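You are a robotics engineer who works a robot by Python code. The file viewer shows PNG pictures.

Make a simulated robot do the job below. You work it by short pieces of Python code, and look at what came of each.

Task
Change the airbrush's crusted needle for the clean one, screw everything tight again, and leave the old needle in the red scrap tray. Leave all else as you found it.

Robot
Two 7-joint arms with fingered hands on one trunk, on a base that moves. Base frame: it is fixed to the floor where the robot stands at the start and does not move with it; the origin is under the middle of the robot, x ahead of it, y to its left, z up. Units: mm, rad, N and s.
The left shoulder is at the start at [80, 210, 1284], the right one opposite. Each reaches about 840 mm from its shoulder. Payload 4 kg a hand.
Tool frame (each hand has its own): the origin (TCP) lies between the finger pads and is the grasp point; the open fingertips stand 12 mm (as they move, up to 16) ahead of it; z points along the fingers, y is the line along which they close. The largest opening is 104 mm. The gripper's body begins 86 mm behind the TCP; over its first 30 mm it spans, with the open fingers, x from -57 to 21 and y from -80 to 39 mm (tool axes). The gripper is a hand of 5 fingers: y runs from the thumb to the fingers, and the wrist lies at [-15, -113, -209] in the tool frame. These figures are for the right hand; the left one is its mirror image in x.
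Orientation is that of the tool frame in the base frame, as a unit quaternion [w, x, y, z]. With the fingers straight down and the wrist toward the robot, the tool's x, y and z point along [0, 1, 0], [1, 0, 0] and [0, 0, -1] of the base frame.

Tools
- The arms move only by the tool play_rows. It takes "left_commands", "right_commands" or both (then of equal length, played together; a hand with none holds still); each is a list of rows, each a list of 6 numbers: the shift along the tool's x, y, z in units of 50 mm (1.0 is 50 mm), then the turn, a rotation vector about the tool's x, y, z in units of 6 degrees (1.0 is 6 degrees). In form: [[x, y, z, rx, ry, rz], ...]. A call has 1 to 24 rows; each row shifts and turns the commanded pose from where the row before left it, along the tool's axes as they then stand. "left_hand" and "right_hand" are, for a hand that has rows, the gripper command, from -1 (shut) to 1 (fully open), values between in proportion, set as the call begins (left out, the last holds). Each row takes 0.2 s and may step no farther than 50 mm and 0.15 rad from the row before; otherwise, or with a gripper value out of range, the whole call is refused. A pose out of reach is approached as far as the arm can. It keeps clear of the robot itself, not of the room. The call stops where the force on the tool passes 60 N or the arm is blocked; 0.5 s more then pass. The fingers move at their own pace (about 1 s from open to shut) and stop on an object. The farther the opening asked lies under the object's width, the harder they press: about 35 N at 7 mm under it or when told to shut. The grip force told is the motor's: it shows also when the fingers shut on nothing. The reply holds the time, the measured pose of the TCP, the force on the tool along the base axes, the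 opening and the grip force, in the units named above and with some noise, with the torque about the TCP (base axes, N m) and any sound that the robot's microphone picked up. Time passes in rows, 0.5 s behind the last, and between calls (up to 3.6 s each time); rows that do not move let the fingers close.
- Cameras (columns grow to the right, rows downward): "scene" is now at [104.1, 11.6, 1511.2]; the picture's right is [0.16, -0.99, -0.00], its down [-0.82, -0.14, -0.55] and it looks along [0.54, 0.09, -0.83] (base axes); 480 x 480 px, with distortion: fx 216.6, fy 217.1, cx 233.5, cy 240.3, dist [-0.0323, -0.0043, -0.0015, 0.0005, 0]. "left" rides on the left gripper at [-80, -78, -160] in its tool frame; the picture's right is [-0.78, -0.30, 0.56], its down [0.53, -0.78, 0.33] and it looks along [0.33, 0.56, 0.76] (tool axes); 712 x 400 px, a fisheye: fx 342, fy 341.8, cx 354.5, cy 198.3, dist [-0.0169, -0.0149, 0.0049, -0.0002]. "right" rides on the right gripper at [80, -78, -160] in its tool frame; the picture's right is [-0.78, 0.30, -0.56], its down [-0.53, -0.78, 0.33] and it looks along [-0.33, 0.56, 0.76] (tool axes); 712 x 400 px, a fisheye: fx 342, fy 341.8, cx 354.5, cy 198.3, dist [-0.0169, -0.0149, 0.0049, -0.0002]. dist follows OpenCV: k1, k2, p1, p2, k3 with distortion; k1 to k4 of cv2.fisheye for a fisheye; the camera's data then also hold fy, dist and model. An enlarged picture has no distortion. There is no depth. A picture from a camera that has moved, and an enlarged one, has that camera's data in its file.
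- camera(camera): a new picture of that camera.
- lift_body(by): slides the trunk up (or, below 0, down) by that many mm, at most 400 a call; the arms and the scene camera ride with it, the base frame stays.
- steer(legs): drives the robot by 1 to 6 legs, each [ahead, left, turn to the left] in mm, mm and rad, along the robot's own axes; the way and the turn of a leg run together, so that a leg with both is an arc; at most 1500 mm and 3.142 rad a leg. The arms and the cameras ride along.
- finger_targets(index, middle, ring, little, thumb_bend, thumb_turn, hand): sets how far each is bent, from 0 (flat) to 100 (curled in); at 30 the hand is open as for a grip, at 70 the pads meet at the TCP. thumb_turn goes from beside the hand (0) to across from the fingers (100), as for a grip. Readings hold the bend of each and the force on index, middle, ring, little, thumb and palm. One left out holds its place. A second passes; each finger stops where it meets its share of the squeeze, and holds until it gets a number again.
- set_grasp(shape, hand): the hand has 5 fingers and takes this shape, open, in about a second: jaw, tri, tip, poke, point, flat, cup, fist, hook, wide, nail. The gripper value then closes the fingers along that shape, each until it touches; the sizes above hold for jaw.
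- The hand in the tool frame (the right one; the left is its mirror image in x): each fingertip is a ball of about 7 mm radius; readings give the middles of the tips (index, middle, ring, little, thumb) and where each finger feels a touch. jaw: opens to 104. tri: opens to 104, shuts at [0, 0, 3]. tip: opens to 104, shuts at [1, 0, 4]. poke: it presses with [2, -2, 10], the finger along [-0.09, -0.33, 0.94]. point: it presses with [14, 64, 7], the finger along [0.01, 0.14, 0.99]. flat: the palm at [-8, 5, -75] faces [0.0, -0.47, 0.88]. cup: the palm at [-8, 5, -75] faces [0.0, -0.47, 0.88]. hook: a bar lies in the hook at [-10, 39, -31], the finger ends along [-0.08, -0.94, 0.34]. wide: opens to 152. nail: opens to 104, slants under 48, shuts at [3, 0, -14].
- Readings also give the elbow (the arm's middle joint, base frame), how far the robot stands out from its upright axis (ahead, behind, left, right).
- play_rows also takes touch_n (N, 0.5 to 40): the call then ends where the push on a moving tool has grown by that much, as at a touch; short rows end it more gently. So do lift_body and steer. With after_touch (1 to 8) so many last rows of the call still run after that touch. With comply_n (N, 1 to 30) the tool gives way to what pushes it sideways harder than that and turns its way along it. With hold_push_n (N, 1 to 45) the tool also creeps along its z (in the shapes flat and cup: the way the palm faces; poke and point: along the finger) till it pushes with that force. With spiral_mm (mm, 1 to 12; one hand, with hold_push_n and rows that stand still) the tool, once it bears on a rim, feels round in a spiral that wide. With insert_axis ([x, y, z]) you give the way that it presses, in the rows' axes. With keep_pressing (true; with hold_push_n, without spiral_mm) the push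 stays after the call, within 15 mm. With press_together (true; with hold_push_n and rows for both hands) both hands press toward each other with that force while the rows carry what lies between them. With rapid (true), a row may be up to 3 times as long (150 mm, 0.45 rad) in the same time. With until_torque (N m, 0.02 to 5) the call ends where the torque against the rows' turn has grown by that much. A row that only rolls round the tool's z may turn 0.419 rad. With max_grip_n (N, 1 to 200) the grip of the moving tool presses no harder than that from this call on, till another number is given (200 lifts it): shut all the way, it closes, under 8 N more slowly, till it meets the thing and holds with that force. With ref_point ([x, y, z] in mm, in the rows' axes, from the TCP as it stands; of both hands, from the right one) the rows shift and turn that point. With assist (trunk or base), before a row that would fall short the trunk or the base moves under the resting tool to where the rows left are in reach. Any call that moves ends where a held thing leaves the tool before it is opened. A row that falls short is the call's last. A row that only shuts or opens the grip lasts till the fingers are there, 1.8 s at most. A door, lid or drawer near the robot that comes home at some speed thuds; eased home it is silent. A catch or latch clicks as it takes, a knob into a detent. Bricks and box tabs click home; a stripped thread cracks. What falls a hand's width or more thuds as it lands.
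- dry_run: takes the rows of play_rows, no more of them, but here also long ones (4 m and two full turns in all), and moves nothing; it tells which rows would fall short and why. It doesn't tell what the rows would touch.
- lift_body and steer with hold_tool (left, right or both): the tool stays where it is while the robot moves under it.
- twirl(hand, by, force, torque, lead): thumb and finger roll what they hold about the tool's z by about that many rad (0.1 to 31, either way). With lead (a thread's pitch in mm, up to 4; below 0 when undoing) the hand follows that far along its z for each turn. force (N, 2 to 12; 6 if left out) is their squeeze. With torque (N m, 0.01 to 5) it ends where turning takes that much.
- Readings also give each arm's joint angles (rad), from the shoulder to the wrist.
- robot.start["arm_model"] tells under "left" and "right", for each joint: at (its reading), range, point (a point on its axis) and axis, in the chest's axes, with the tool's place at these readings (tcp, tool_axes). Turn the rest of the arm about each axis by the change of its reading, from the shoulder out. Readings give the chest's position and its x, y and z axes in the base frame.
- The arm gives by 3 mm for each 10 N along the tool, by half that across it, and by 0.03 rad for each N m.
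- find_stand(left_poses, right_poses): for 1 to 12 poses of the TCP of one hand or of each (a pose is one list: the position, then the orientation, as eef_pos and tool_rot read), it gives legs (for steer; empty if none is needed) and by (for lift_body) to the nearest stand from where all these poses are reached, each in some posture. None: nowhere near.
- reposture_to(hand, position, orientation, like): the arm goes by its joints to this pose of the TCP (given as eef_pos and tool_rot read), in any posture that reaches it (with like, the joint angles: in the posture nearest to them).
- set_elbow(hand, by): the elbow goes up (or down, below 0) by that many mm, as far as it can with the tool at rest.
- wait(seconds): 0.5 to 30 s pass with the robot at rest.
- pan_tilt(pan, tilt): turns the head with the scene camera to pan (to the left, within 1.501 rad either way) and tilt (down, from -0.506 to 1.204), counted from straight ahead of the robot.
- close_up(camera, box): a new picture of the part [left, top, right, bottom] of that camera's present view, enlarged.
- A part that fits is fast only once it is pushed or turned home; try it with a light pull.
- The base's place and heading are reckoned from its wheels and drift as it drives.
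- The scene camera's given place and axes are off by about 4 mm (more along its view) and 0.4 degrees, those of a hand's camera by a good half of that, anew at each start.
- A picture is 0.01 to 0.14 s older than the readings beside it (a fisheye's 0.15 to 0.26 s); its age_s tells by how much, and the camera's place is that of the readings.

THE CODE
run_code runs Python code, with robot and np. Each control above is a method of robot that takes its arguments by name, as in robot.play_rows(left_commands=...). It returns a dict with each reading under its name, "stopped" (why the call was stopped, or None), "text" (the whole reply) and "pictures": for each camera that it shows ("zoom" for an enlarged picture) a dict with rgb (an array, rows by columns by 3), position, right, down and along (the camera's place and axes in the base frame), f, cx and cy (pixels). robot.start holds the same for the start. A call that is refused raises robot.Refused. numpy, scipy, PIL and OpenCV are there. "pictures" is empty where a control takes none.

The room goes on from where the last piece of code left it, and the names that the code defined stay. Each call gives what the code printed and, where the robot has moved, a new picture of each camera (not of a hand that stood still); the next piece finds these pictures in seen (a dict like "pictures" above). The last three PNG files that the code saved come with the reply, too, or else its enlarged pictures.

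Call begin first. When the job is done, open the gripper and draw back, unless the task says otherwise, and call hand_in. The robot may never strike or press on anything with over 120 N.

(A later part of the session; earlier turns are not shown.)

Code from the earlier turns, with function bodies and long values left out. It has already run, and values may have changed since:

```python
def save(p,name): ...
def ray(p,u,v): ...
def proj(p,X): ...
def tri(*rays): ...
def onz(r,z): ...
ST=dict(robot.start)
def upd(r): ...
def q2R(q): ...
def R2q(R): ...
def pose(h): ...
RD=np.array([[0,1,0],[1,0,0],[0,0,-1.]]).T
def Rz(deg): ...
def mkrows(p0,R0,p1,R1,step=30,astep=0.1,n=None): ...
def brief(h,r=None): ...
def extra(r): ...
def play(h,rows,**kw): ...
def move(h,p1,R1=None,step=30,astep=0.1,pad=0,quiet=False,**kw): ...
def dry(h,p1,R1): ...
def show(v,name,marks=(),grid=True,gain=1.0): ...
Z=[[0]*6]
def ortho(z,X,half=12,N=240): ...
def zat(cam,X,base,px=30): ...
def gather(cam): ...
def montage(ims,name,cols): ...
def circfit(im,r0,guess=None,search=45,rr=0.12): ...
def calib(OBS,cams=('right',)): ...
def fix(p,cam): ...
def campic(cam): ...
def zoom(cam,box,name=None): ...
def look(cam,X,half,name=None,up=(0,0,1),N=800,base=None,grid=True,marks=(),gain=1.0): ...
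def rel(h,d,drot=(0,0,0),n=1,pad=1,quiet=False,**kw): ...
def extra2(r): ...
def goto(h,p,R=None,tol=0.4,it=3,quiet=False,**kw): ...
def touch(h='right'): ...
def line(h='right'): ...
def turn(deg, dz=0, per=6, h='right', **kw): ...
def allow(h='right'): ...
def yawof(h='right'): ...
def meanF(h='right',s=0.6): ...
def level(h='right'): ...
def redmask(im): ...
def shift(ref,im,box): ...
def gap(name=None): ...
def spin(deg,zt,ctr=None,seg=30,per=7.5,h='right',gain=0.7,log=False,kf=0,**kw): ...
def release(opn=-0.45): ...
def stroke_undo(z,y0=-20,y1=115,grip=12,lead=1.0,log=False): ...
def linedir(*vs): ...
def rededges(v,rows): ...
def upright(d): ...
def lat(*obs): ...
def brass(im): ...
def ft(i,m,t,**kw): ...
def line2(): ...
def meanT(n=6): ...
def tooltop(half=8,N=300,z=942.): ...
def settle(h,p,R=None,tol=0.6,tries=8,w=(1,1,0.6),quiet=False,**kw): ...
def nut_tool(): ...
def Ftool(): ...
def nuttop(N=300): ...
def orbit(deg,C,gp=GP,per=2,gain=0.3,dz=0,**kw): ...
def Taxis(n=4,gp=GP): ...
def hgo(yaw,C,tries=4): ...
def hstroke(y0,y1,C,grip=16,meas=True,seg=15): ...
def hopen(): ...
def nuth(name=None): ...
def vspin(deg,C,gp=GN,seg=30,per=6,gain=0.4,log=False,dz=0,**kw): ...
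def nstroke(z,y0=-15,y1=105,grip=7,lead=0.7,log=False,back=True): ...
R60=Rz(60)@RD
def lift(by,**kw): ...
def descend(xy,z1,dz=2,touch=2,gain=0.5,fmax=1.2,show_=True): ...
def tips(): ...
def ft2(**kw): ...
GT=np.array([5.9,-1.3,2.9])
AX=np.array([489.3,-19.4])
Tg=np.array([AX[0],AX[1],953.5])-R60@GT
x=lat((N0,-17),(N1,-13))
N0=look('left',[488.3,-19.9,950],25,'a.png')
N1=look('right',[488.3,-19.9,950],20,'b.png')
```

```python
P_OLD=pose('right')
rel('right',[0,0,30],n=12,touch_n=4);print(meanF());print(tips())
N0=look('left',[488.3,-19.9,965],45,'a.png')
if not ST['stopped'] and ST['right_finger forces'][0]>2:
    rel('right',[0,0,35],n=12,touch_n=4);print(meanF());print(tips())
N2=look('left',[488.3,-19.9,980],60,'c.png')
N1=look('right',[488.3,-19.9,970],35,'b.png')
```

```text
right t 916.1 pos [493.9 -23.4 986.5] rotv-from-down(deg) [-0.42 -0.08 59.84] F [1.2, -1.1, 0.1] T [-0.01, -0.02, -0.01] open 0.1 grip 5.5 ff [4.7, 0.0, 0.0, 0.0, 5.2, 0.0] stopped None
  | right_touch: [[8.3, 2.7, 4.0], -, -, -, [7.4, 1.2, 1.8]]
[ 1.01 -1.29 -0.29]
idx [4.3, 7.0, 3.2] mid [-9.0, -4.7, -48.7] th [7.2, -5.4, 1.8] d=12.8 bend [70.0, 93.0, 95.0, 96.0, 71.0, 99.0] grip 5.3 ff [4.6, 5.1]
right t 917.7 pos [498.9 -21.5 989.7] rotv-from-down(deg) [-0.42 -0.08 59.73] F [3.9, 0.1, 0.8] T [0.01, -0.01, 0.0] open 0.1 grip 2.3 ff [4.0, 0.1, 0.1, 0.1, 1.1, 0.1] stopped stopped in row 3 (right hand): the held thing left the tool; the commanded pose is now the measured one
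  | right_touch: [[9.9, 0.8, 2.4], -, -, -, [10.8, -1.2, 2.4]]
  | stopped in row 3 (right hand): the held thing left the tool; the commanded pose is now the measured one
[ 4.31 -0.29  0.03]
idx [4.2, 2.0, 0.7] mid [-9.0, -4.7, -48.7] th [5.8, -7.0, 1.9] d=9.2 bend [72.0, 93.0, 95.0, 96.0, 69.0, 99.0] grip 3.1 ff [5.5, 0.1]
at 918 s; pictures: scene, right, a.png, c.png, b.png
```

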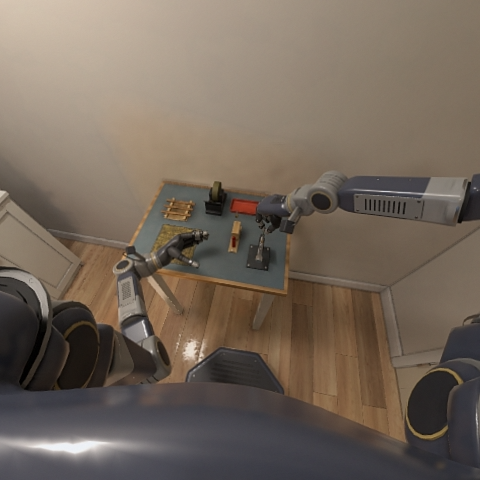

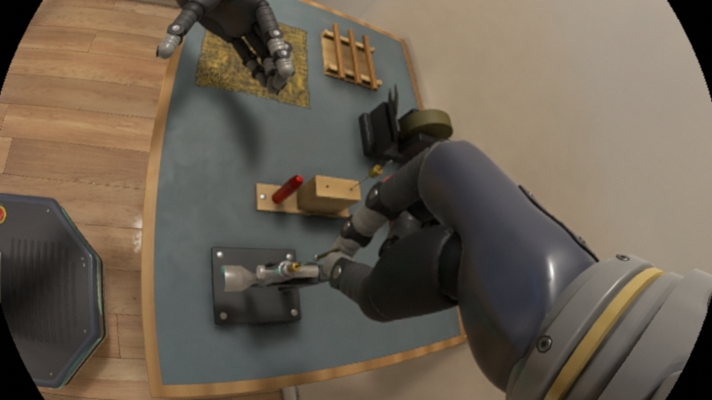

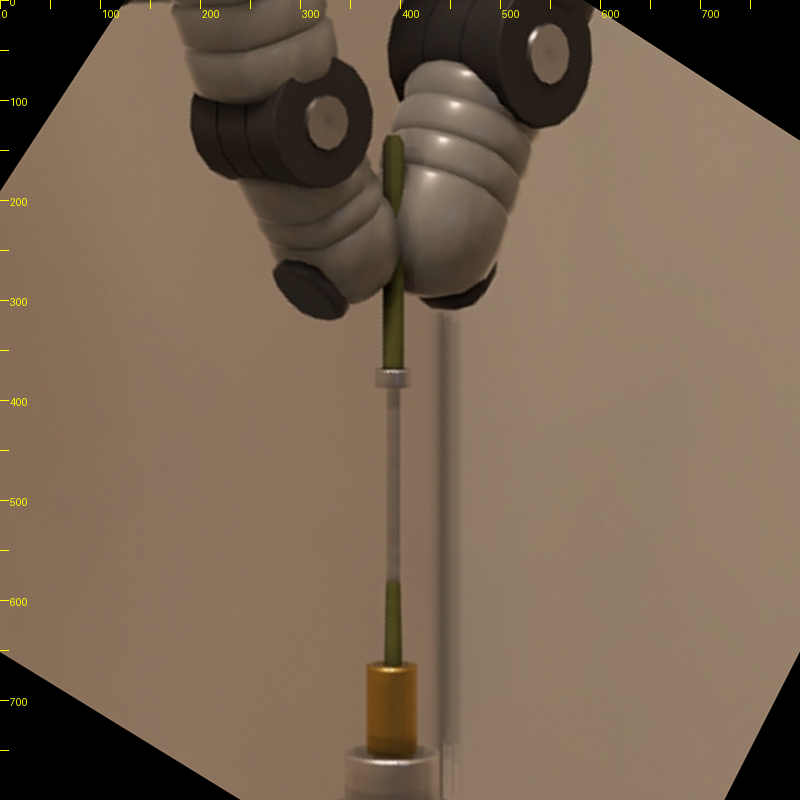

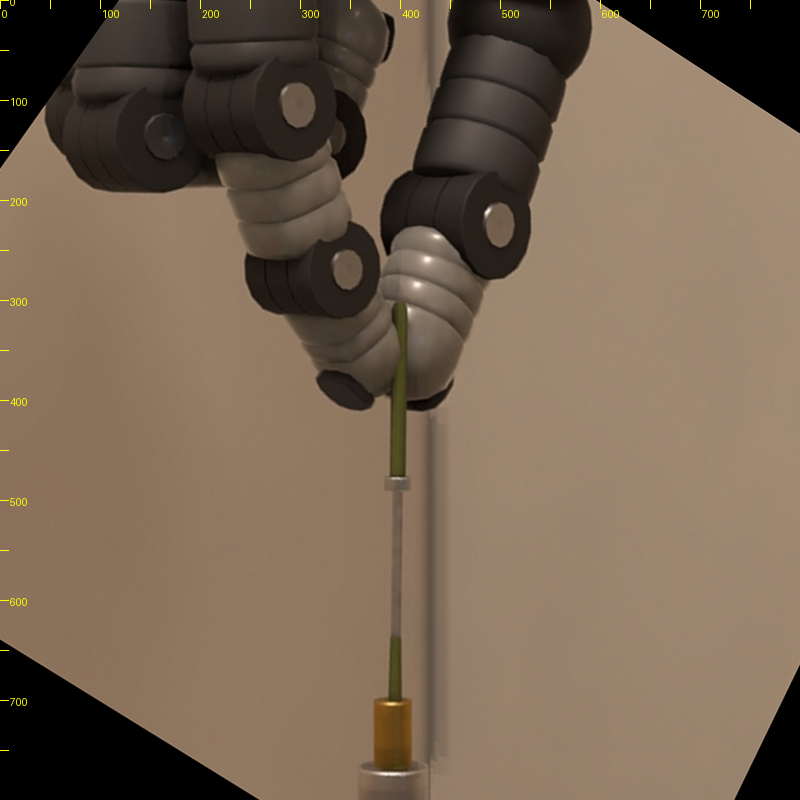

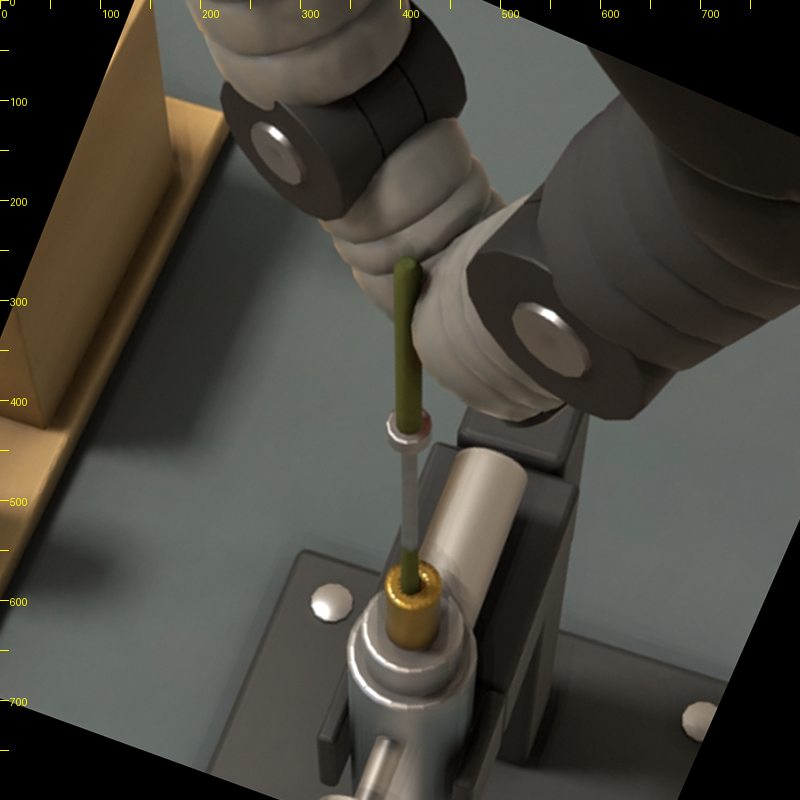

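```python
rel('right',[-1,0,-28],n=8,touch_n=5);print(tips())
play('right',Z*4,right_hand=-0.6);line2()
upd(robot.wait(seconds=0.5))
N0=look('left',[488.3,-19.9,950],25,'c.png')
rel('right',[0,0,50],n=5)
move('right',[495,-21,1010],Rz(20)@RD,pad=1)
r=upd(robot.set_grasp(shape='nail',hand='right'))
ims=[]
for g in (-0.5,-0.75,-0.9,-1):
    play('right',Z*8,right_hand=g,max_grip_n=5);upd(robot.wait(seconds=0.7));print(g,tips(),ST['right_opening'])
    p,R=pose('right')
    ims.append(look('left',p+R@[3,0,-14],35,N=500)['rgb'])
montage(ims,'a.png',2)
N1=look('right',p+R@[3,0,-14],25,'b.png')
```

```text
right t 920.2 pos [496.8 -25.2 974.7] rotv-from-down(deg) [-0.34 -0.34 59.62] F [3.5, -2.4, -0.4] T [-0.01, 0.0, -0.01] open 0.1 grip 2.8 ff [6.3, 0.0, 0.0, 0.1, 0.1, 0.1] stopped stopped in row 7 (right hand): the force on the tool changed by as much as was asked; the commanded pose now lies on the row's line, as far along as the tool got
  | right_touch: [[8.5, 0.2, 0.3], -, -, -, -]
  | stopped in row 7 (right hand): the force on the tool changed by as much as was asked; the commanded pose now lies on the row's line, as far along as the tool got
idx [4.8, 0.3, 1.0] mid [-9.0, -4.7, -48.7] th [4.6, -8.3, 2.5] d=8.7 bend [73.0, 93.0, 95.0, 96.0, 70.0, 99.0] grip 2.8 ff [6.3, 0.1]
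t922 [495.3 -25.2 974.7] [-0.34 -0.17 59.73] F [-0.2, 0.2, -0.1] T [0.03, -0.02, 0.03] op 19.6 ff [0.0, 0.0, 0.1] [] 
     [61.0, 93.0, 95.0, 96.0, 62.0, 100.0] [[0.1, 16.6, 3.9], [-8.3, -2.9, -47.9], [-0.3, -17.9, 3.2]] 0.1
right t 923.5 pos [ 495.1  -23.9 1024.1] rotv-from-down(deg) [-0.34 -0.17 59.62] F [0.1, 0.8, -0.3] T [0.02, 0.01, 0.0] open 19.6 grip 0.0 ff [0.0, 0.0, 0.0, 0.1, 0.0, 0.0] stopped None
right t 925.5 pos [ 496.   -21.4 1010.5] rotv-from-down(deg) [ 0.   -0.16 20.27] F [-0.2, -0.1, -0.4] T [-0.01, -0.03, -0.06] open 19.6 grip 0.0 ff [0.1, 0.0, 0.0, 0.1, 0.0, 0.1] stopped None
  | right joints allow a turn about the tool's z of: [2.443, -0.349]
-0.5 idx [2.2, 20.4, -14.4] mid [-7.9, -4.6, -47.0] th [1.6, -21.1, -14.9] d=41.5 bend [71.0, 93.0, 95.0, 96.0, 50.0, 100.0] grip 0.1 ff [0.1, 0.0] 26.7
-0.75 idx [3.1, 13.3, -12.8] mid [-8.8, -3.8, -48.0] th [2.1, -13.5, -14.5] d=26.9 bend [73.0, 93.0, 95.0, 96.0, 50.0, 100.0] grip 0.1 ff [0.0, 0.0] 12.6
-0.9 idx [3.9, 10.2, -12.6] mid [-8.7, -3.6, -48.0] th [1.9, -11.4, -15.1] d=21.8 bend [74.0, 93.0, 95.0, 96.0, 50.0, 100.0] grip 0.0 ff [0.1, 0.1] 5.8
-1 idx [5.0, 3.5, -14.3] mid [-7.6, -2.7, -56.7] th [3.3, -7.8, -14.5] d=11.4 bend [76.0, 100.0, 100.0, 100.0, 50.0, 100.0] grip 5.1 ff [0.0, 0.0] 0.2
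at 940 s; pictures: scene, right, c.png, a.png, b.png
```

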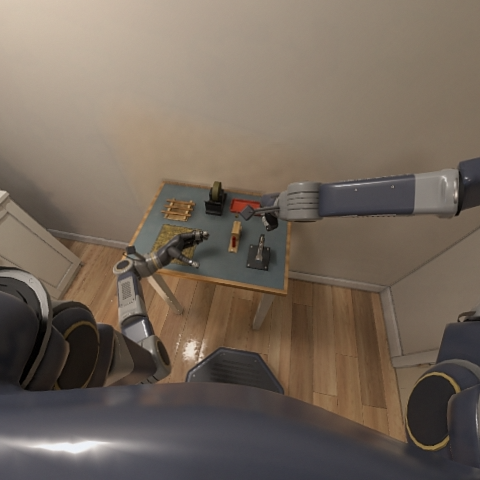

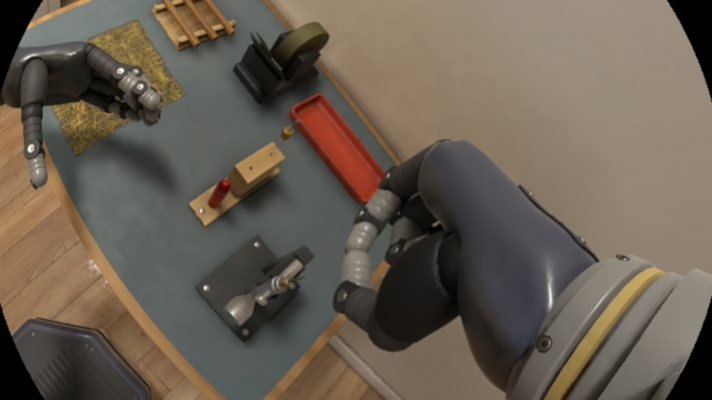

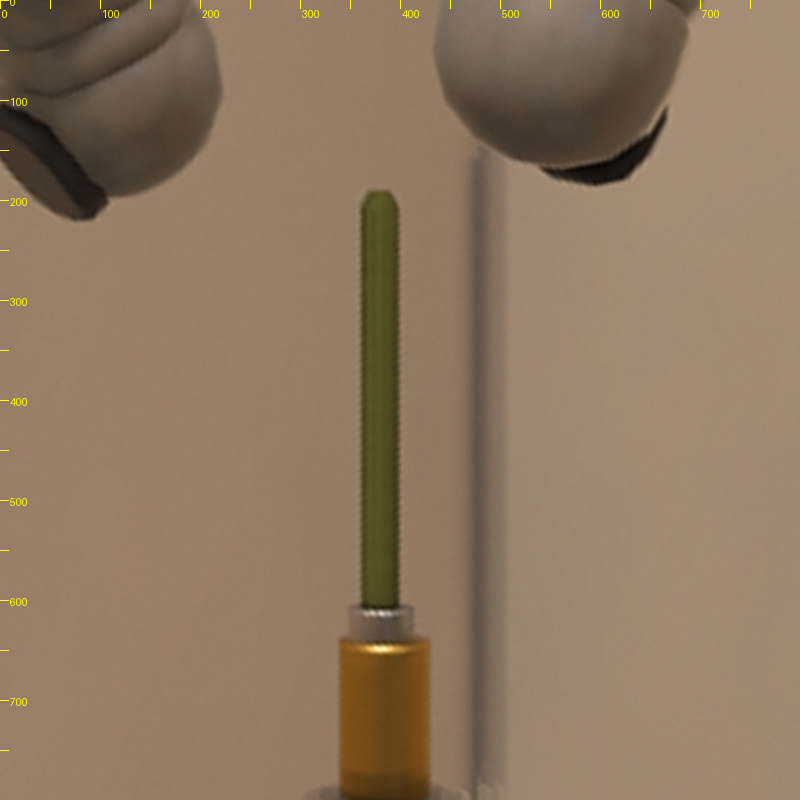

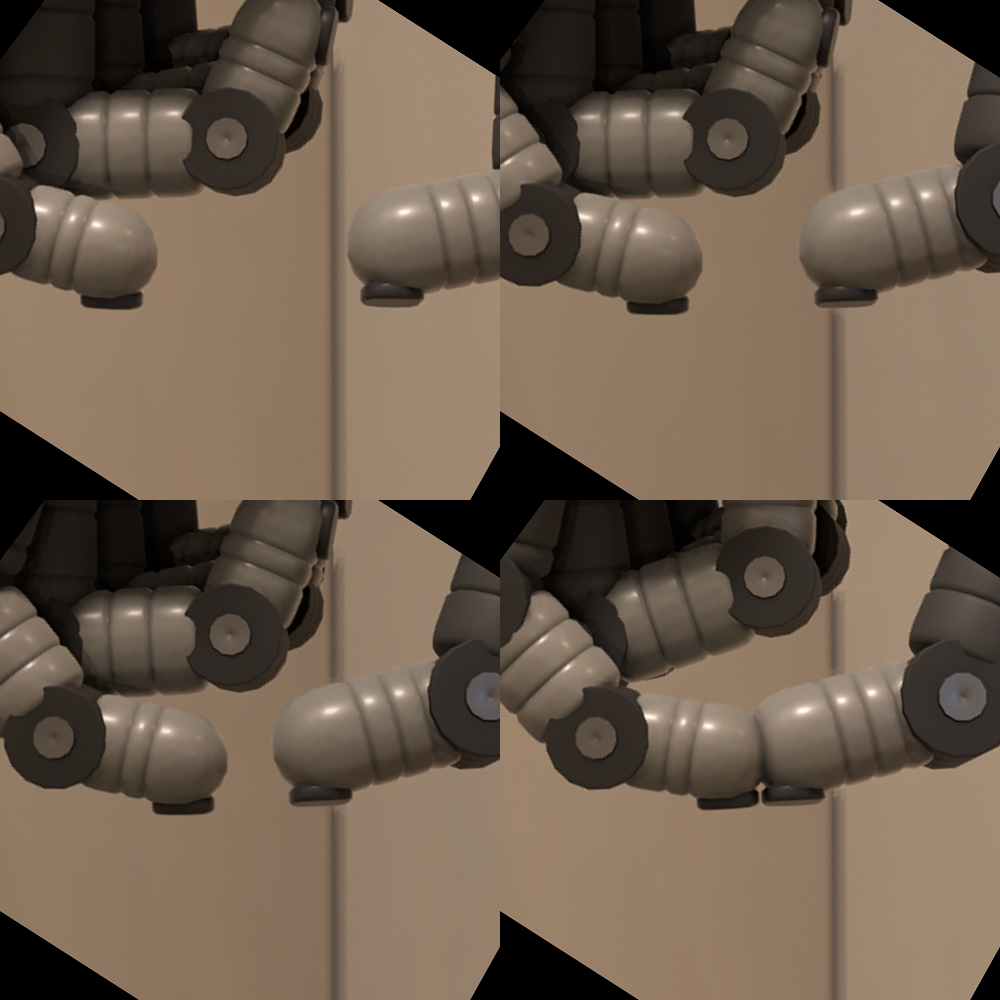

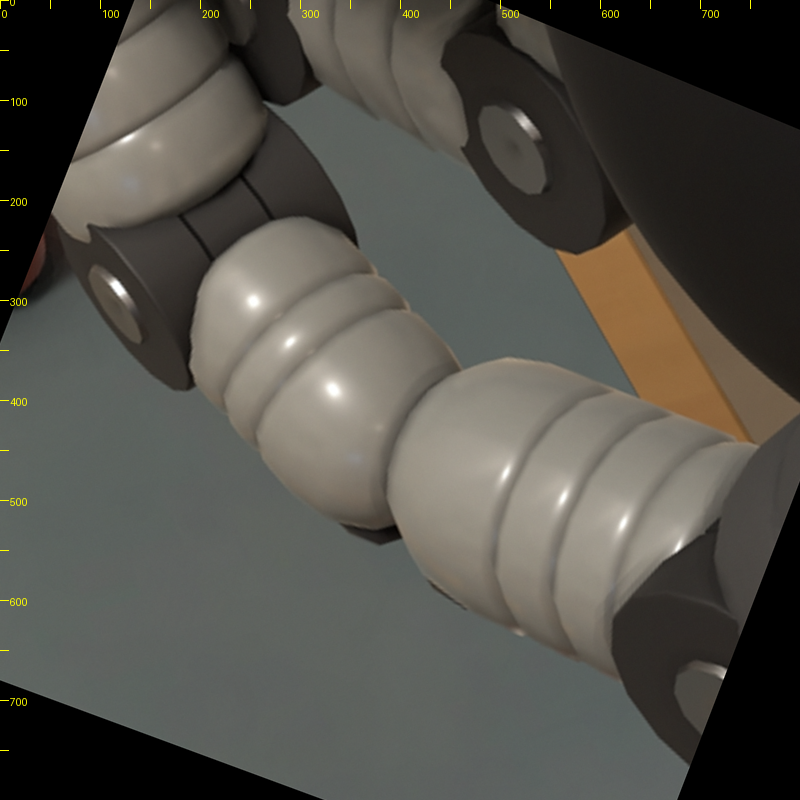

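```python
play('right',Z*3,right_hand=-0.6)
r=upd(robot.set_grasp(shape='tip',hand='right'))
move('right',[495,-21.2,995],R60,right_hand=-0.7,pad=2,max_grip_n=14)
ft2(index=65,thumb_bend=65,thumb_turn=95.8);ft2(index=66,thumb_bend=66);print(tips())
GT=np.array([5.7,-0.8,2.9]);AX=np.array([489.5,-19.0])
Tg=np.array([AX[0],AX[1],953.5])-R60@GT;print(Tg)
settle('right',Tg+[0,0,25],R60,tries=1)
settle('right',Tg,None,step=6,touch_n=3,tol=0.5)
ft2(index=68.5,thumb_bend=68.5);upd(robot.wait(seconds=0.7));print(tips(),pose('right')[0])
N0=look('left',[488.3,-19.9,950],25,'a.png')
N1=look('right',[488.3,-19.9,950],20,'b.png')
```

```text
right t 944.3 pos [493.6 -21.8 994.6] rotv-from-down(deg) [ 0.17  0.51 60.09] F [0.0, 0.8, 0.3] T [0.01, 0.02, -0.03] open 16.2 grip 0.1 ff [0.0, 0.0, 0.1, 0.1, 0.1, 0.0] stopped None
  | right joints allow a turn about the tool's z of: [0.0, -2.618]
idx [5.6, 12.2, 3.9] mid [-9.3, -3.8, -47.2] th [4.6, -13.6, 3.0] d=25.8 bend [66.0, 93.0, 95.0, 96.0, 66.0, 99.0] grip 0.0 ff [0.0, 0.0]
[494.84 -21.16 956.4 ]
t948 [495.6 -21.9 982.6] [-0.17  0.   59.98] F [-0.4, 0.4, 0.4] T [0.01, 0.03, -0.03] op 11.2 ff [0.1, 0.0, 0.0] [] 
t954 [494.8 -20.3 957.1] [ 0.    0.   59.98] F [-0.4, -0.7, -0.4] T [-0.01, 0.0, 0.02] op 11.2 ff [0.1, 0.0, 0.0] [] 
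idx [6.5, 9.9, 3.6] mid [-9.3, -3.8, -47.2] th [4.6, -12.0, 2.5] d=22.0 bend [68.0, 93.0, 95.0, 96.0, 68.0, 99.0] grip 0.1 ff [0.0, 0.0] [494.7 -20.4 957. ]
at 955 s; pictures: scene, right, a.png, b.png
```

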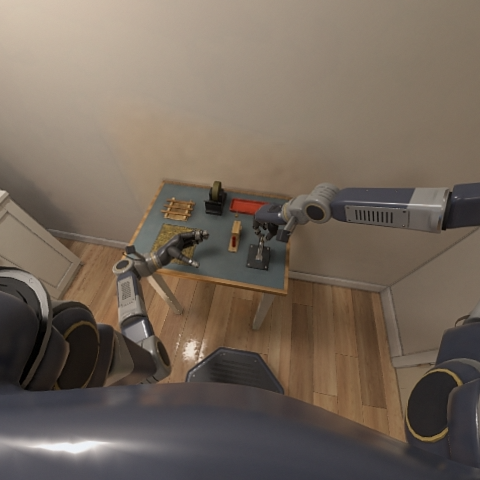

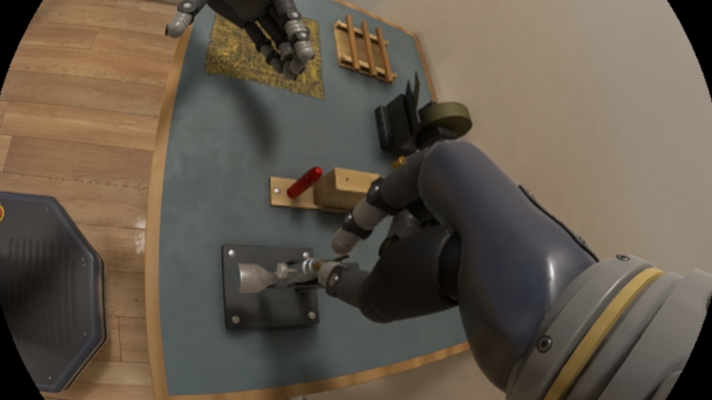

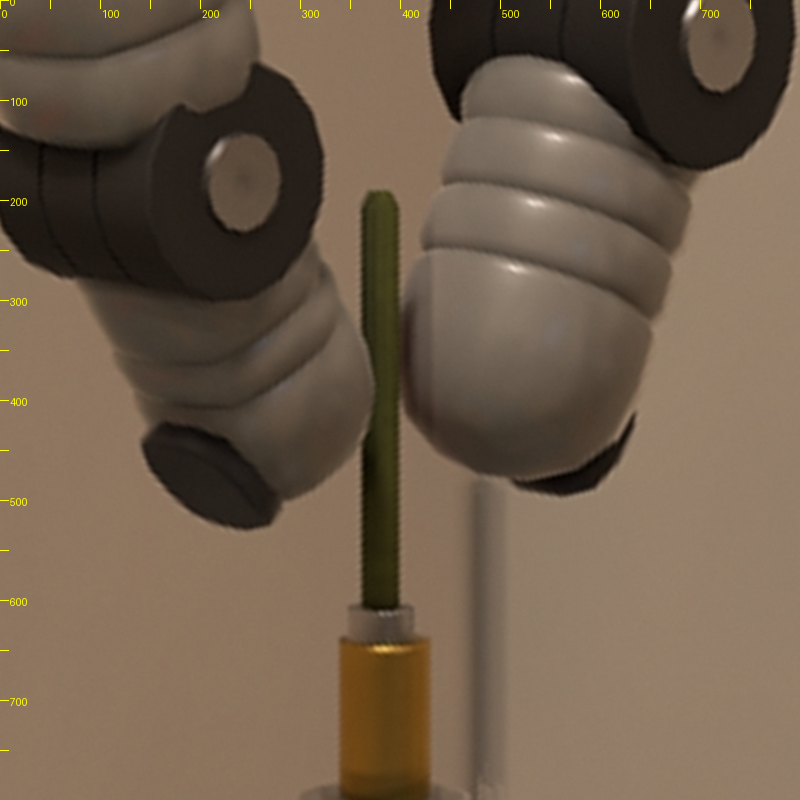

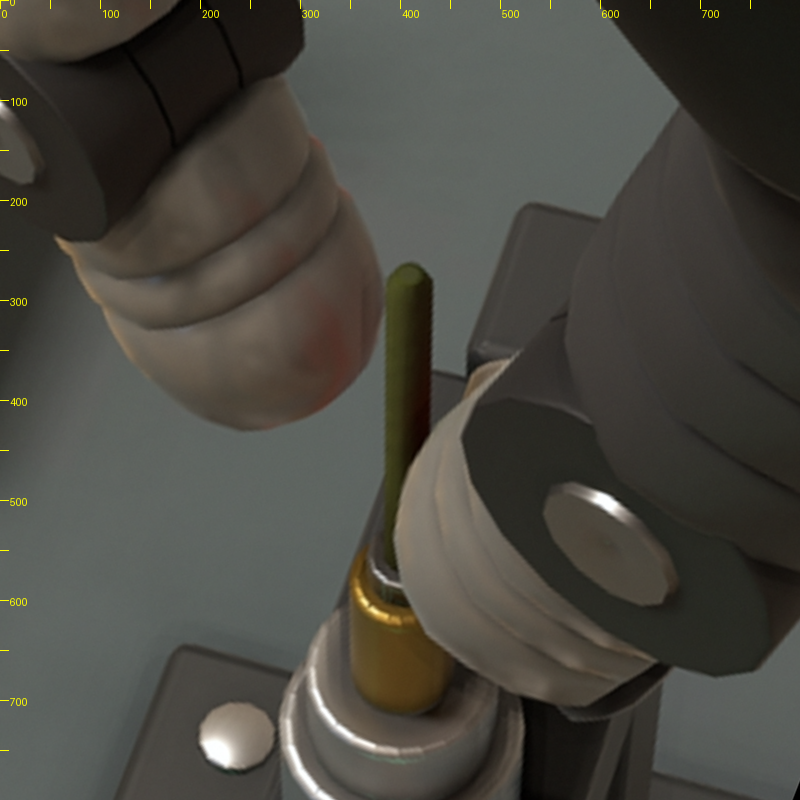

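```python
x=lat((N0,-8),(N1,19));print(pose('right')[1].T@[x[0],x[1],0])
def tch():
    t=ST.get('right_touch');return t
def pinchstate(n=3,s=0.5):
    A=[];F=[]
    for i in range(n):
        r=upd(robot.wait(seconds=s));F.append(r['right_mean force'])
        t=r.get('right_touch')
        try: A.append([t[0],t[4]]) if (t[0] is not None and t[4] is not None) else None
        except Exception: pass
    T=ST['right_fingertips'];ff=ST['right_finger forces']
    try: a=np.mean(np.array(A,float),0)
    except Exception: a=A
    p,R=pose('right')
    print('t%.0f'%ST['time'],p,'Ftool',R.T@np.mean(F,0),'idx',T[0],'th',T[4],'ff',ff[0],ff[4],'touch',np.round(a,1).tolist() if len(A) else None)
    return ff[0],ff[4]
for a,b in ((69.5,69.5),(70.2,70.2),(70.7,70.7)):
    ft2(index=a,thumb_bend=b);print(a,b,tips())
    if min(ST['right_finger forces'][0],ST['right_finger forces'][4])>1.2: break
print(ST.get('right_touch'))
for i in range(4): pinchstate(3,1.0)
N0=look('left',[488.3,-19.9,950],25,'a.png')
N1=look('right',[488.3,-19.9,950],20,'b.png')
```

```text
lat [ 0.8  -0.76] res [-0.  0.]
[-1.08 -0.26  0.  ]
69.5 69.5 idx [6.0, 9.6, 3.4] mid [-9.3, -3.8, -47.2] th [5.3, -9.1, 2.5] d=18.7 bend [69.0, 93.0, 95.0, 96.0, 69.0, 99.0] grip 0.0 ff [0.1, 0.0]
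70.2 70.2 idx [6.1, 6.5, 3.9] mid [-9.3, -3.8, -47.2] th [5.6, -8.3, 3.8] d=14.8 bend [70.0, 93.0, 95.0, 96.0, 70.0, 99.0] grip 1.0 ff [0.3, 0.3]
70.7 70.7 idx [6.1, 6.5, 3.9] mid [-9.3, -3.8, -47.2] th [6.3, -8.4, 3.2] d=14.9 bend [70.0, 93.0, 95.0, 96.0, 69.0, 99.0] grip 0.8 ff [0.5, 0.8]
[[5.4, 0.8, 3.7], None, None, None, [5.3, -1.1, 2.5]]
numpy/_core/fromnumeric.py:3860: RuntimeWarning: Mean of empty slice.
  return _methods._mean(a, axis=axis, dtype=dtype,
numpy/_core/_methods.py:144: RuntimeWarning: invalid value encountered in scalar divide
  ret = ret.dtype.type(ret / rcount)
t961 [494.7 -20.4 957. ] Ftool [ 0.12 -0.14  0.15] idx [6.0, 7.8, 3.9] th [4.9, -8.1, 3.9] ff 0.1 0.4 touch None
t964 [494.7 -20.4 957. ] Ftool [-0.   -0.13 -0.06] idx [6.0, 7.8, 3.9] th [5.4, -9.4, 4.3] ff 0.1 0.2 touch None
t967 [494.7 -20.4 957. ] Ftool [-0.15 -0.21 -0.03] idx [6.0, 7.8, 3.9] th [5.4, -9.4, 4.3] ff 0.0 0.2 touch None
t970 [494.7 -20.4 957. ] Ftool [ 0.13 -0.12 -0.08] idx [6.0, 7.8, 3.9] th [5.4, -9.4, 4.3] ff 0.1 0.2 touch None
at 970 s; pictures: scene, right, a.png, b.png
```

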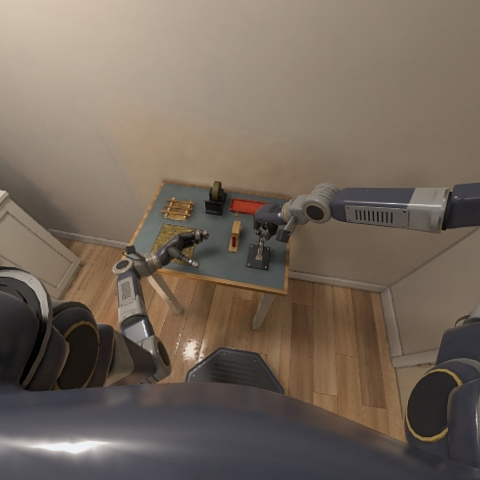

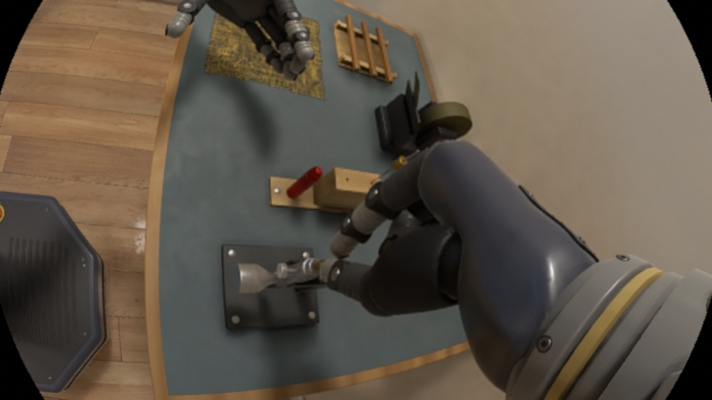

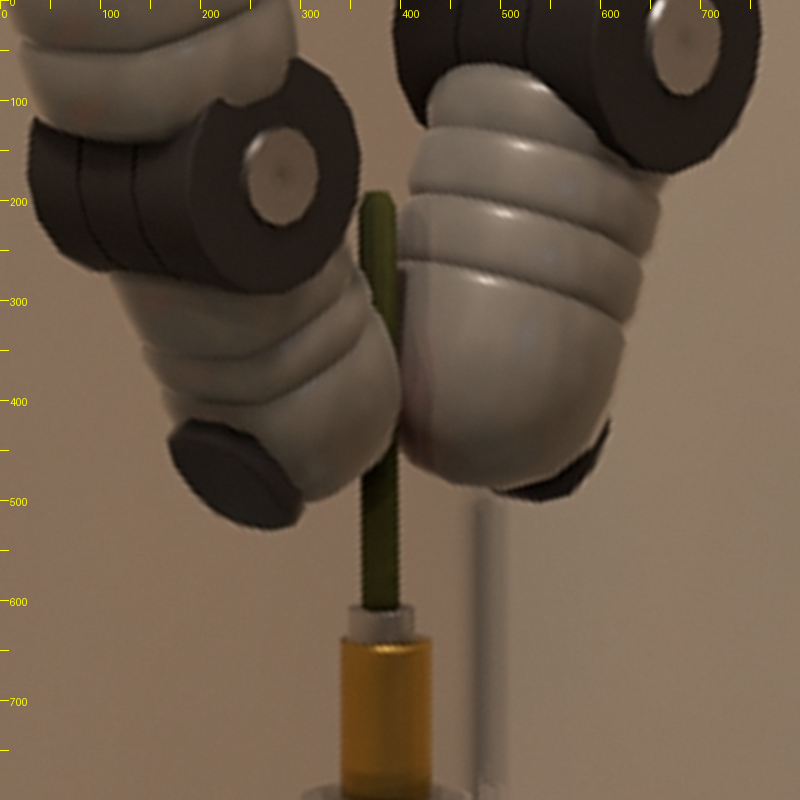

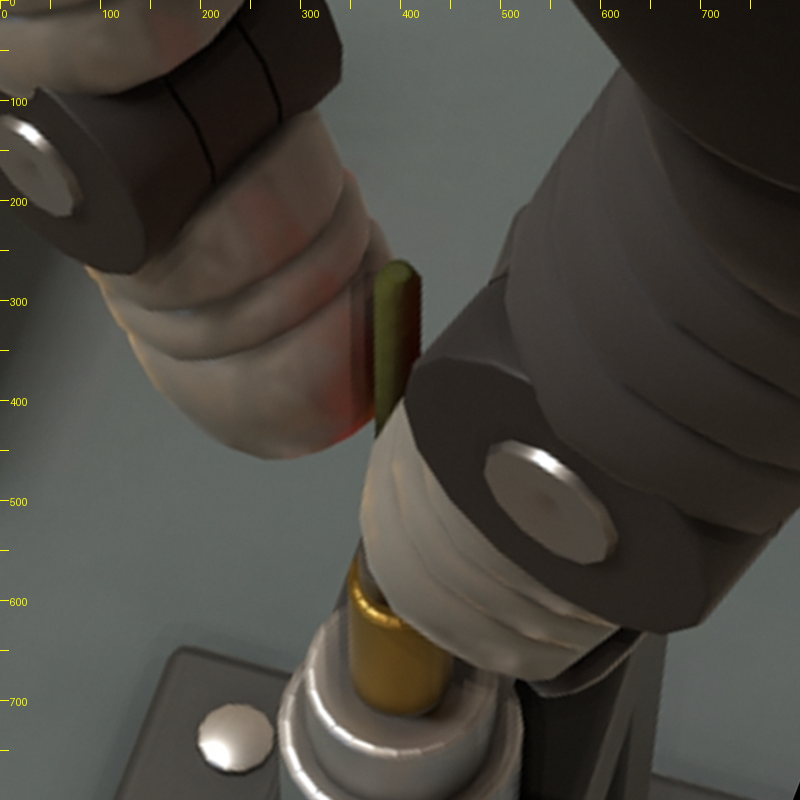

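```python
import warnings;warnings.filterwarnings('ignore')
for a,b in ((71.3,71.3),(71.8,71.8),(72.3,72.3)):
    ft2(index=a,thumb_bend=b);print(a,b,tips())
    f=pinchstate(2,0.8)
    if min(f)>1.5: break
for i in range(5): pinchstate(3,1.0)
N0=look('left',[488.3,-19.9,950],25,'a.png')
N1=look('right',[488.3,-19.9,950],20,'b.png')
```

```text
71.3 71.3 idx [6.1, 6.2, 3.2] mid [-9.3, -3.8, -47.2] th [5.5, -7.4, 2.3] d=13.6 bend [71.0, 93.0, 95.0, 96.0, 70.0, 99.0] grip 4.2 ff [3.5, 4.9]
t973 [494.6 -20.8 956.5] Ftool [ 0.23 -1.36 -0.04] idx [6.1, 6.2, 3.2] th [5.5, -7.4, 2.3] ff 3.4 5.0 touch [[4.7, 1.4, 3.2], [5.5, -1.2, 3.1]]
t976 [494.6 -20.8 956.5] Ftool [ 0.25 -1.68 -0.1 ] idx [6.1, 6.2, 3.2] th [5.5, -7.4, 2.3] ff 3.4 5.0 touch [[5.0, 0.9, 3.2], [5.1, -0.5, 2.8]]
t979 [494.6 -20.8 956.5] Ftool [ 0.09 -1.5   0.04] idx [6.1, 6.2, 3.2] th [5.5, -7.4, 2.3] ff 3.5 5.0 touch [[4.8, 1.0, 3.2], [5.0, -1.0, 2.7]]
t982 [494.6 -20.8 956.5] Ftool [ 0.15 -1.55 -0.  ] idx [6.1, 6.2, 3.2] th [5.5, -7.4, 2.3] ff 3.5 5.0 touch [[5.0, 1.1, 3.1], [5.0, -1.4, 3.2]]
t985 [494.6 -20.8 956.5] Ftool [ 0.17 -1.62 -0.09] idx [6.1, 6.2, 3.2] th [5.5, -7.4, 2.3] ff 3.6 4.9 touch [[5.1, 0.9, 2.8], [5.1, -1.3, 3.0]]
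t988 [494.6 -20.8 956.5] Ftool [ 0.14 -1.64  0.07] idx [6.1, 6.2, 3.2] th [5.5, -7.4, 2.3] ff 3.5 5.1 touch [[5.0, 0.9, 2.9], [4.8, -0.5, 3.4]]
at 988 s; pictures: scene, a.png, b.png
```

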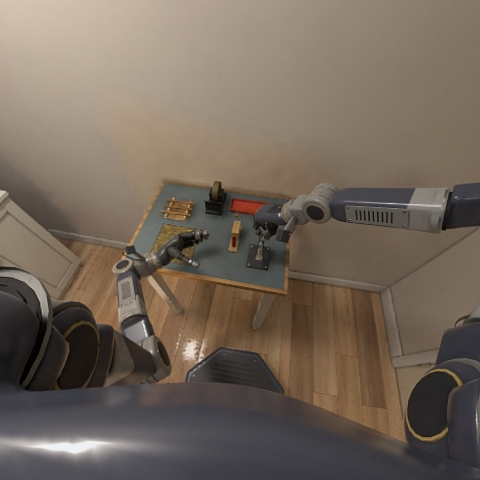

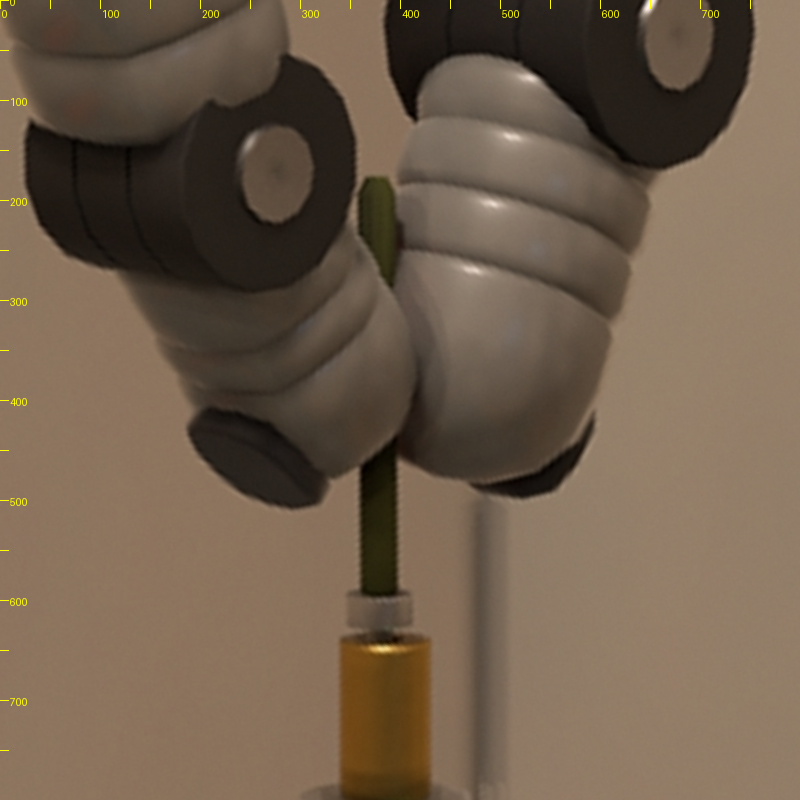

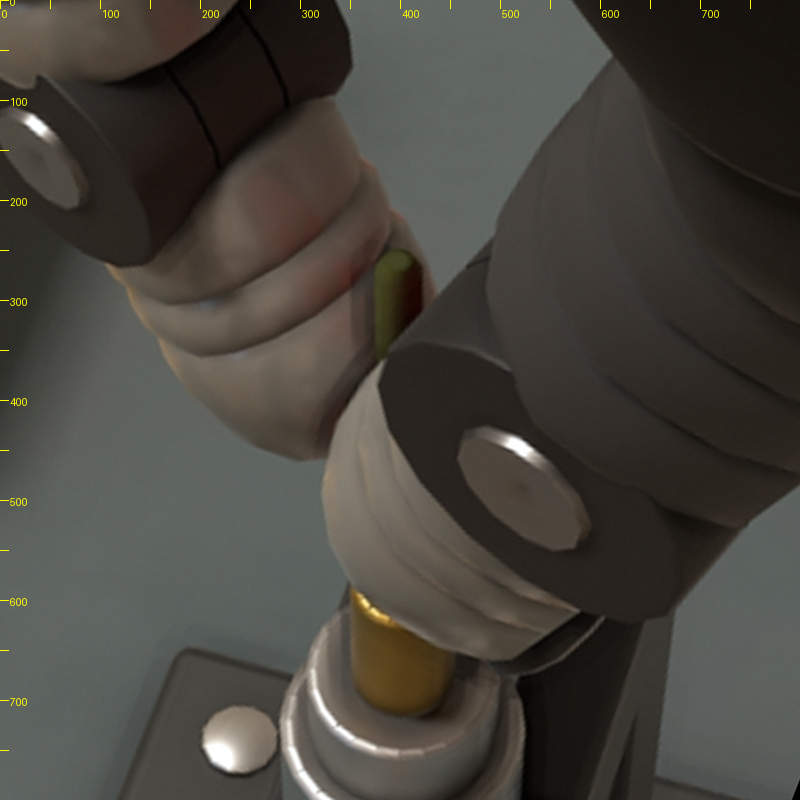

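```python
r=robot.dry_run(right_commands=[[0]*6]);print({k:v for k,v in r.items() if k!='pictures'})
import re
def cmdoff(h='right',n=4):
    # commanded minus measured position, from the fingertip places that dry_run gives
    p,R=pose(h);T=np.array(ST[h+'_fingertips']);out=[]
    for i in range(n):
        d=np.ones(3)*(i/n)
        r=robot.dry_run(**{h+'_commands':[list(R.T@d/50)+[0,0,0]]})
        k=[k for k in r if 'fingertips at' in k]
        A=np.array(r[k[0]] if k else eval(r['text'].split('(base frame):')[1].split('\n')[0]))
        out.append((A-d-(p+T@R.T))[[0,4]].mean(0))
    return np.mean(out,0),np.std(out,0)
print(cmdoff(),cmdoff())
```

```text
{'stopped': None, 'text': 'every row is in reach\nright fingertips at the last pose, as now bent (base frame): [[492.0, -13.0, 954.0], [500.0, -29.0, 1004.0], [512.0, -40.0, 1013.0], [521.0, -46.0, 1019.0], [486.0, -24.0, 954.0]]', 'every row is in reach': '', 'right fingertips at the last pose, as now bent (base frame)': [[492.0, -13.0, 954.0], [500.0, -29.0, 1004.0], [512.0, -40.0, 1013.0], [521.0, -46.0, 1019.0], [486.0, -24.0, 954.0]]}
(array([-0.15, -0.46,  0.12]), array([0.12, 0.28, 0.28])) (array([-0.15, -0.46,  0.12]), array([0.12, 0.28, 0.28]))
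at 988 s; pictures: scene
```

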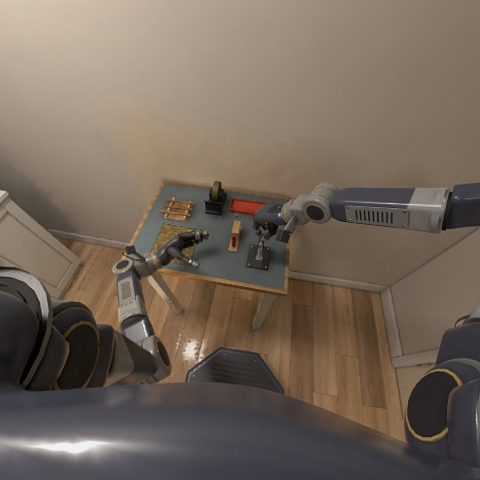

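```python
def offs(rs):
    o=[];F=[]
    for r in rs:
        t=r.get('right_touch');T=r['right_fingertips']
        if t and t[0] is not None and t[4] is not None: o.append((t[0][0]+t[4][0])/2-(T[0][0]+T[4][0])/2)
        F.append(r.get('right_mean force',r['right_contact_force']))
    return (np.mean(o) if o else None),pose('right')[1].T@np.mean(F,0)
def nstep(dz,corr=(0,0),n=2):
    R=pose('right')[1];d=R@np.array([corr[0],corr[1],0.]);d[2]=dz
    r1=rel('right',d,n=n,pad=0,quiet=True);st=r1['stopped']
    r2=upd(robot.wait(seconds=0.5))
    o,F=offs([r1,r2]);T=ST['right_fingertips'];ff=ST['right_finger forces']
    print(pose('right')[0],'off',None if o is None else round(o,2),'Ft',F,'x',T[0][0],T[4][0],'ff',ff[0],ff[4],st or '')
    return o,F,st
def steer_(o,F):
    return (float(np.clip(0.45*o,-1,1)),float(np.clip(0.25*F[1],-0.8,0.8)))
o,F=-0.8,np.array([0,-1.5,0])
for i in range(8):
    o,F,st=nstep(5,steer_(o,F))
    if o is None or st: break
    k=0
    while abs(o)>1.3 and k<4:
        o,F,st=nstep(0,steer_(o,F),n=1);k+=1
        if o is None: break
    if o is None or abs(o)>1.5: break
N0=look('left',[488.3,-19.9,965],45,'a.png')
```

```text
[494.6 -21.7 960.4] off -0.58 Ft [-0.07 -0.06  0.02] x 6.3 5.6 ff 2.1 2.2 
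[494.7 -21.4 967.4] off -0.08 Ft [ 0.77 -0.22  0.18] x 6.0 6.3 ff 2.2 2.3 
[494.5 -21.3 971.8] off -0.5 Ft [ 0.14  0.28 -0.24] x 6.0 6.3 ff 2.3 2.3 
[494.7 -21.6 977.1] off -0.13 Ft [0.44 0.51 0.09] x 6.0 6.3 ff 2.2 2.4 
[495.7 -22.4 983.4] off -0.55 Ft [ 0.29 -0.3   0.79] x 6.0 6.3 ff 2.2 2.4 
[495.1 -21.9 987.8] off -0.2 Ft [-0.17 -0.09  0.29] x 6.0 6.3 ff 2.3 2.3 
[494.8 -21.9 992.1] off -1.0 Ft [-0.04  0.5  -0.29] x 6.0 6.3 ff 2.3 2.2 
[495.2 -21.9 997.8] off -0.9 Ft [ 0.05 -0.54 -0.21] x 6.0 6.3 ff 2.3 2.2
at 998 s; pictures: scene, right, a.png
```

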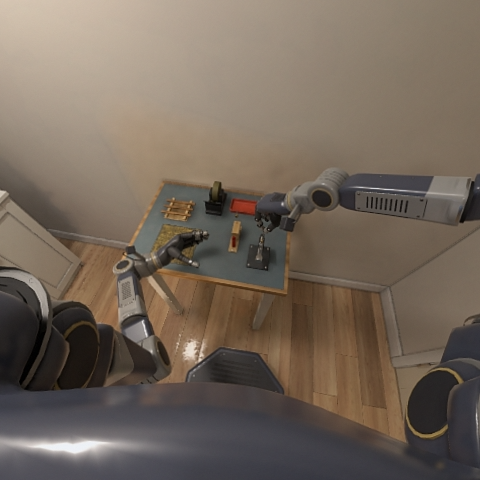

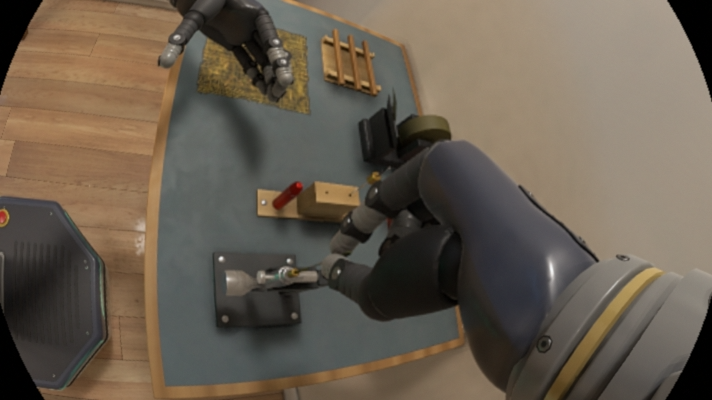

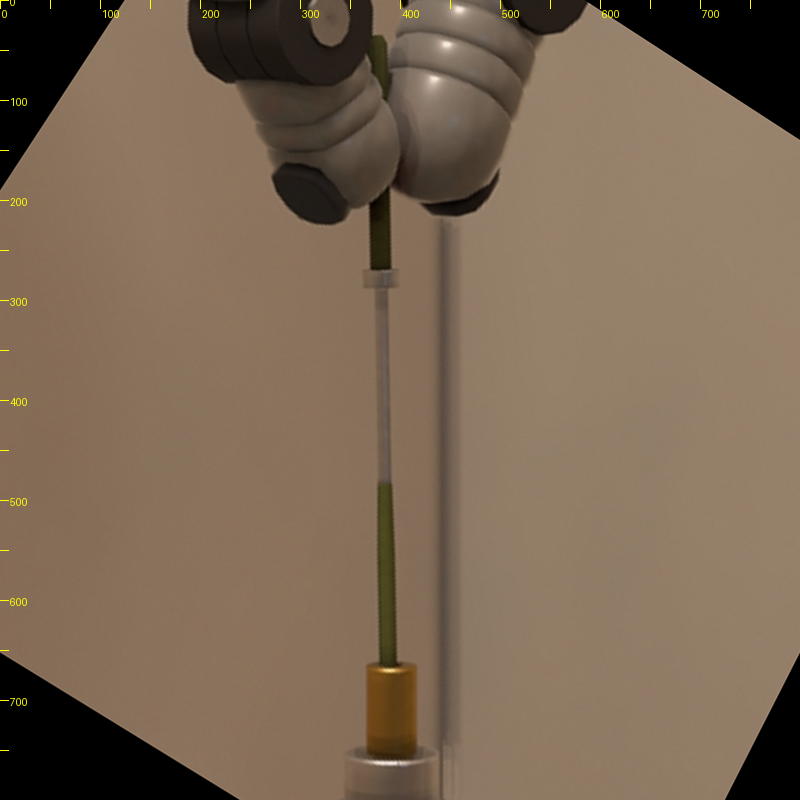

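```python
XY=np.array([494.5,-21.6])
def hold_(xy,g=0.3):
    p,R=pose('right');e=R.T@np.array([xy[0]-p[0],xy[1]-p[1],0]);return (g*e[0],g*e[1])
ims=[]
for i in range(7):
    o,F,st=nstep(6,hold_(XY))
    ims.append(look('left',[488.3,-19.9,950],25,N=300)['rgb'])
    if o is None or st or abs(o)>1.6: break
montage(ims,'b.png',4)
N0=look('left',[488.3,-19.9,990],70,'a.png')
N1=look('right',[488.3,-19.9,960],25,'c.png')
```

```text
[ 495.7  -21.8 1003. ] off -1.23 Ft [-0.27  0.27 -0.15] x 6.0 6.3 ff 2.3 2.2 
[ 494.3  -20.9 1008.8] off -1.15 Ft [0.17 0.14 0.1 ] x 6.0 6.3 ff 2.1 2.2 
[ 496.   -21.7 1016.5] off -1.08 Ft [ 0.12  0.18 -0.08] x 6.0 6.3 ff 2.2 2.2 
[ 493.5  -21.8 1021.3] off -1.03 Ft [-0.74  0.36  0.24] x 6.0 6.3 ff 2.3 2.2 
[ 494.1  -21.9 1027. ] off -1.03 Ft [0.22 0.35 0.4 ] x 6.0 6.3 ff 2.3 2.2 
[ 495.3  -21.8 1033.3] off -1.2 Ft [-0.13 -0.08 -0.09] x 6.0 6.3 ff 2.3 2.2 
[ 494.4  -21.1 1037.1] off -1.08 Ft [0.45 0.   0.  ] x 6.0 6.3 ff 2.3 2.2
at 1007 s; pictures: scene, right, b.png, a.png, c.png
```

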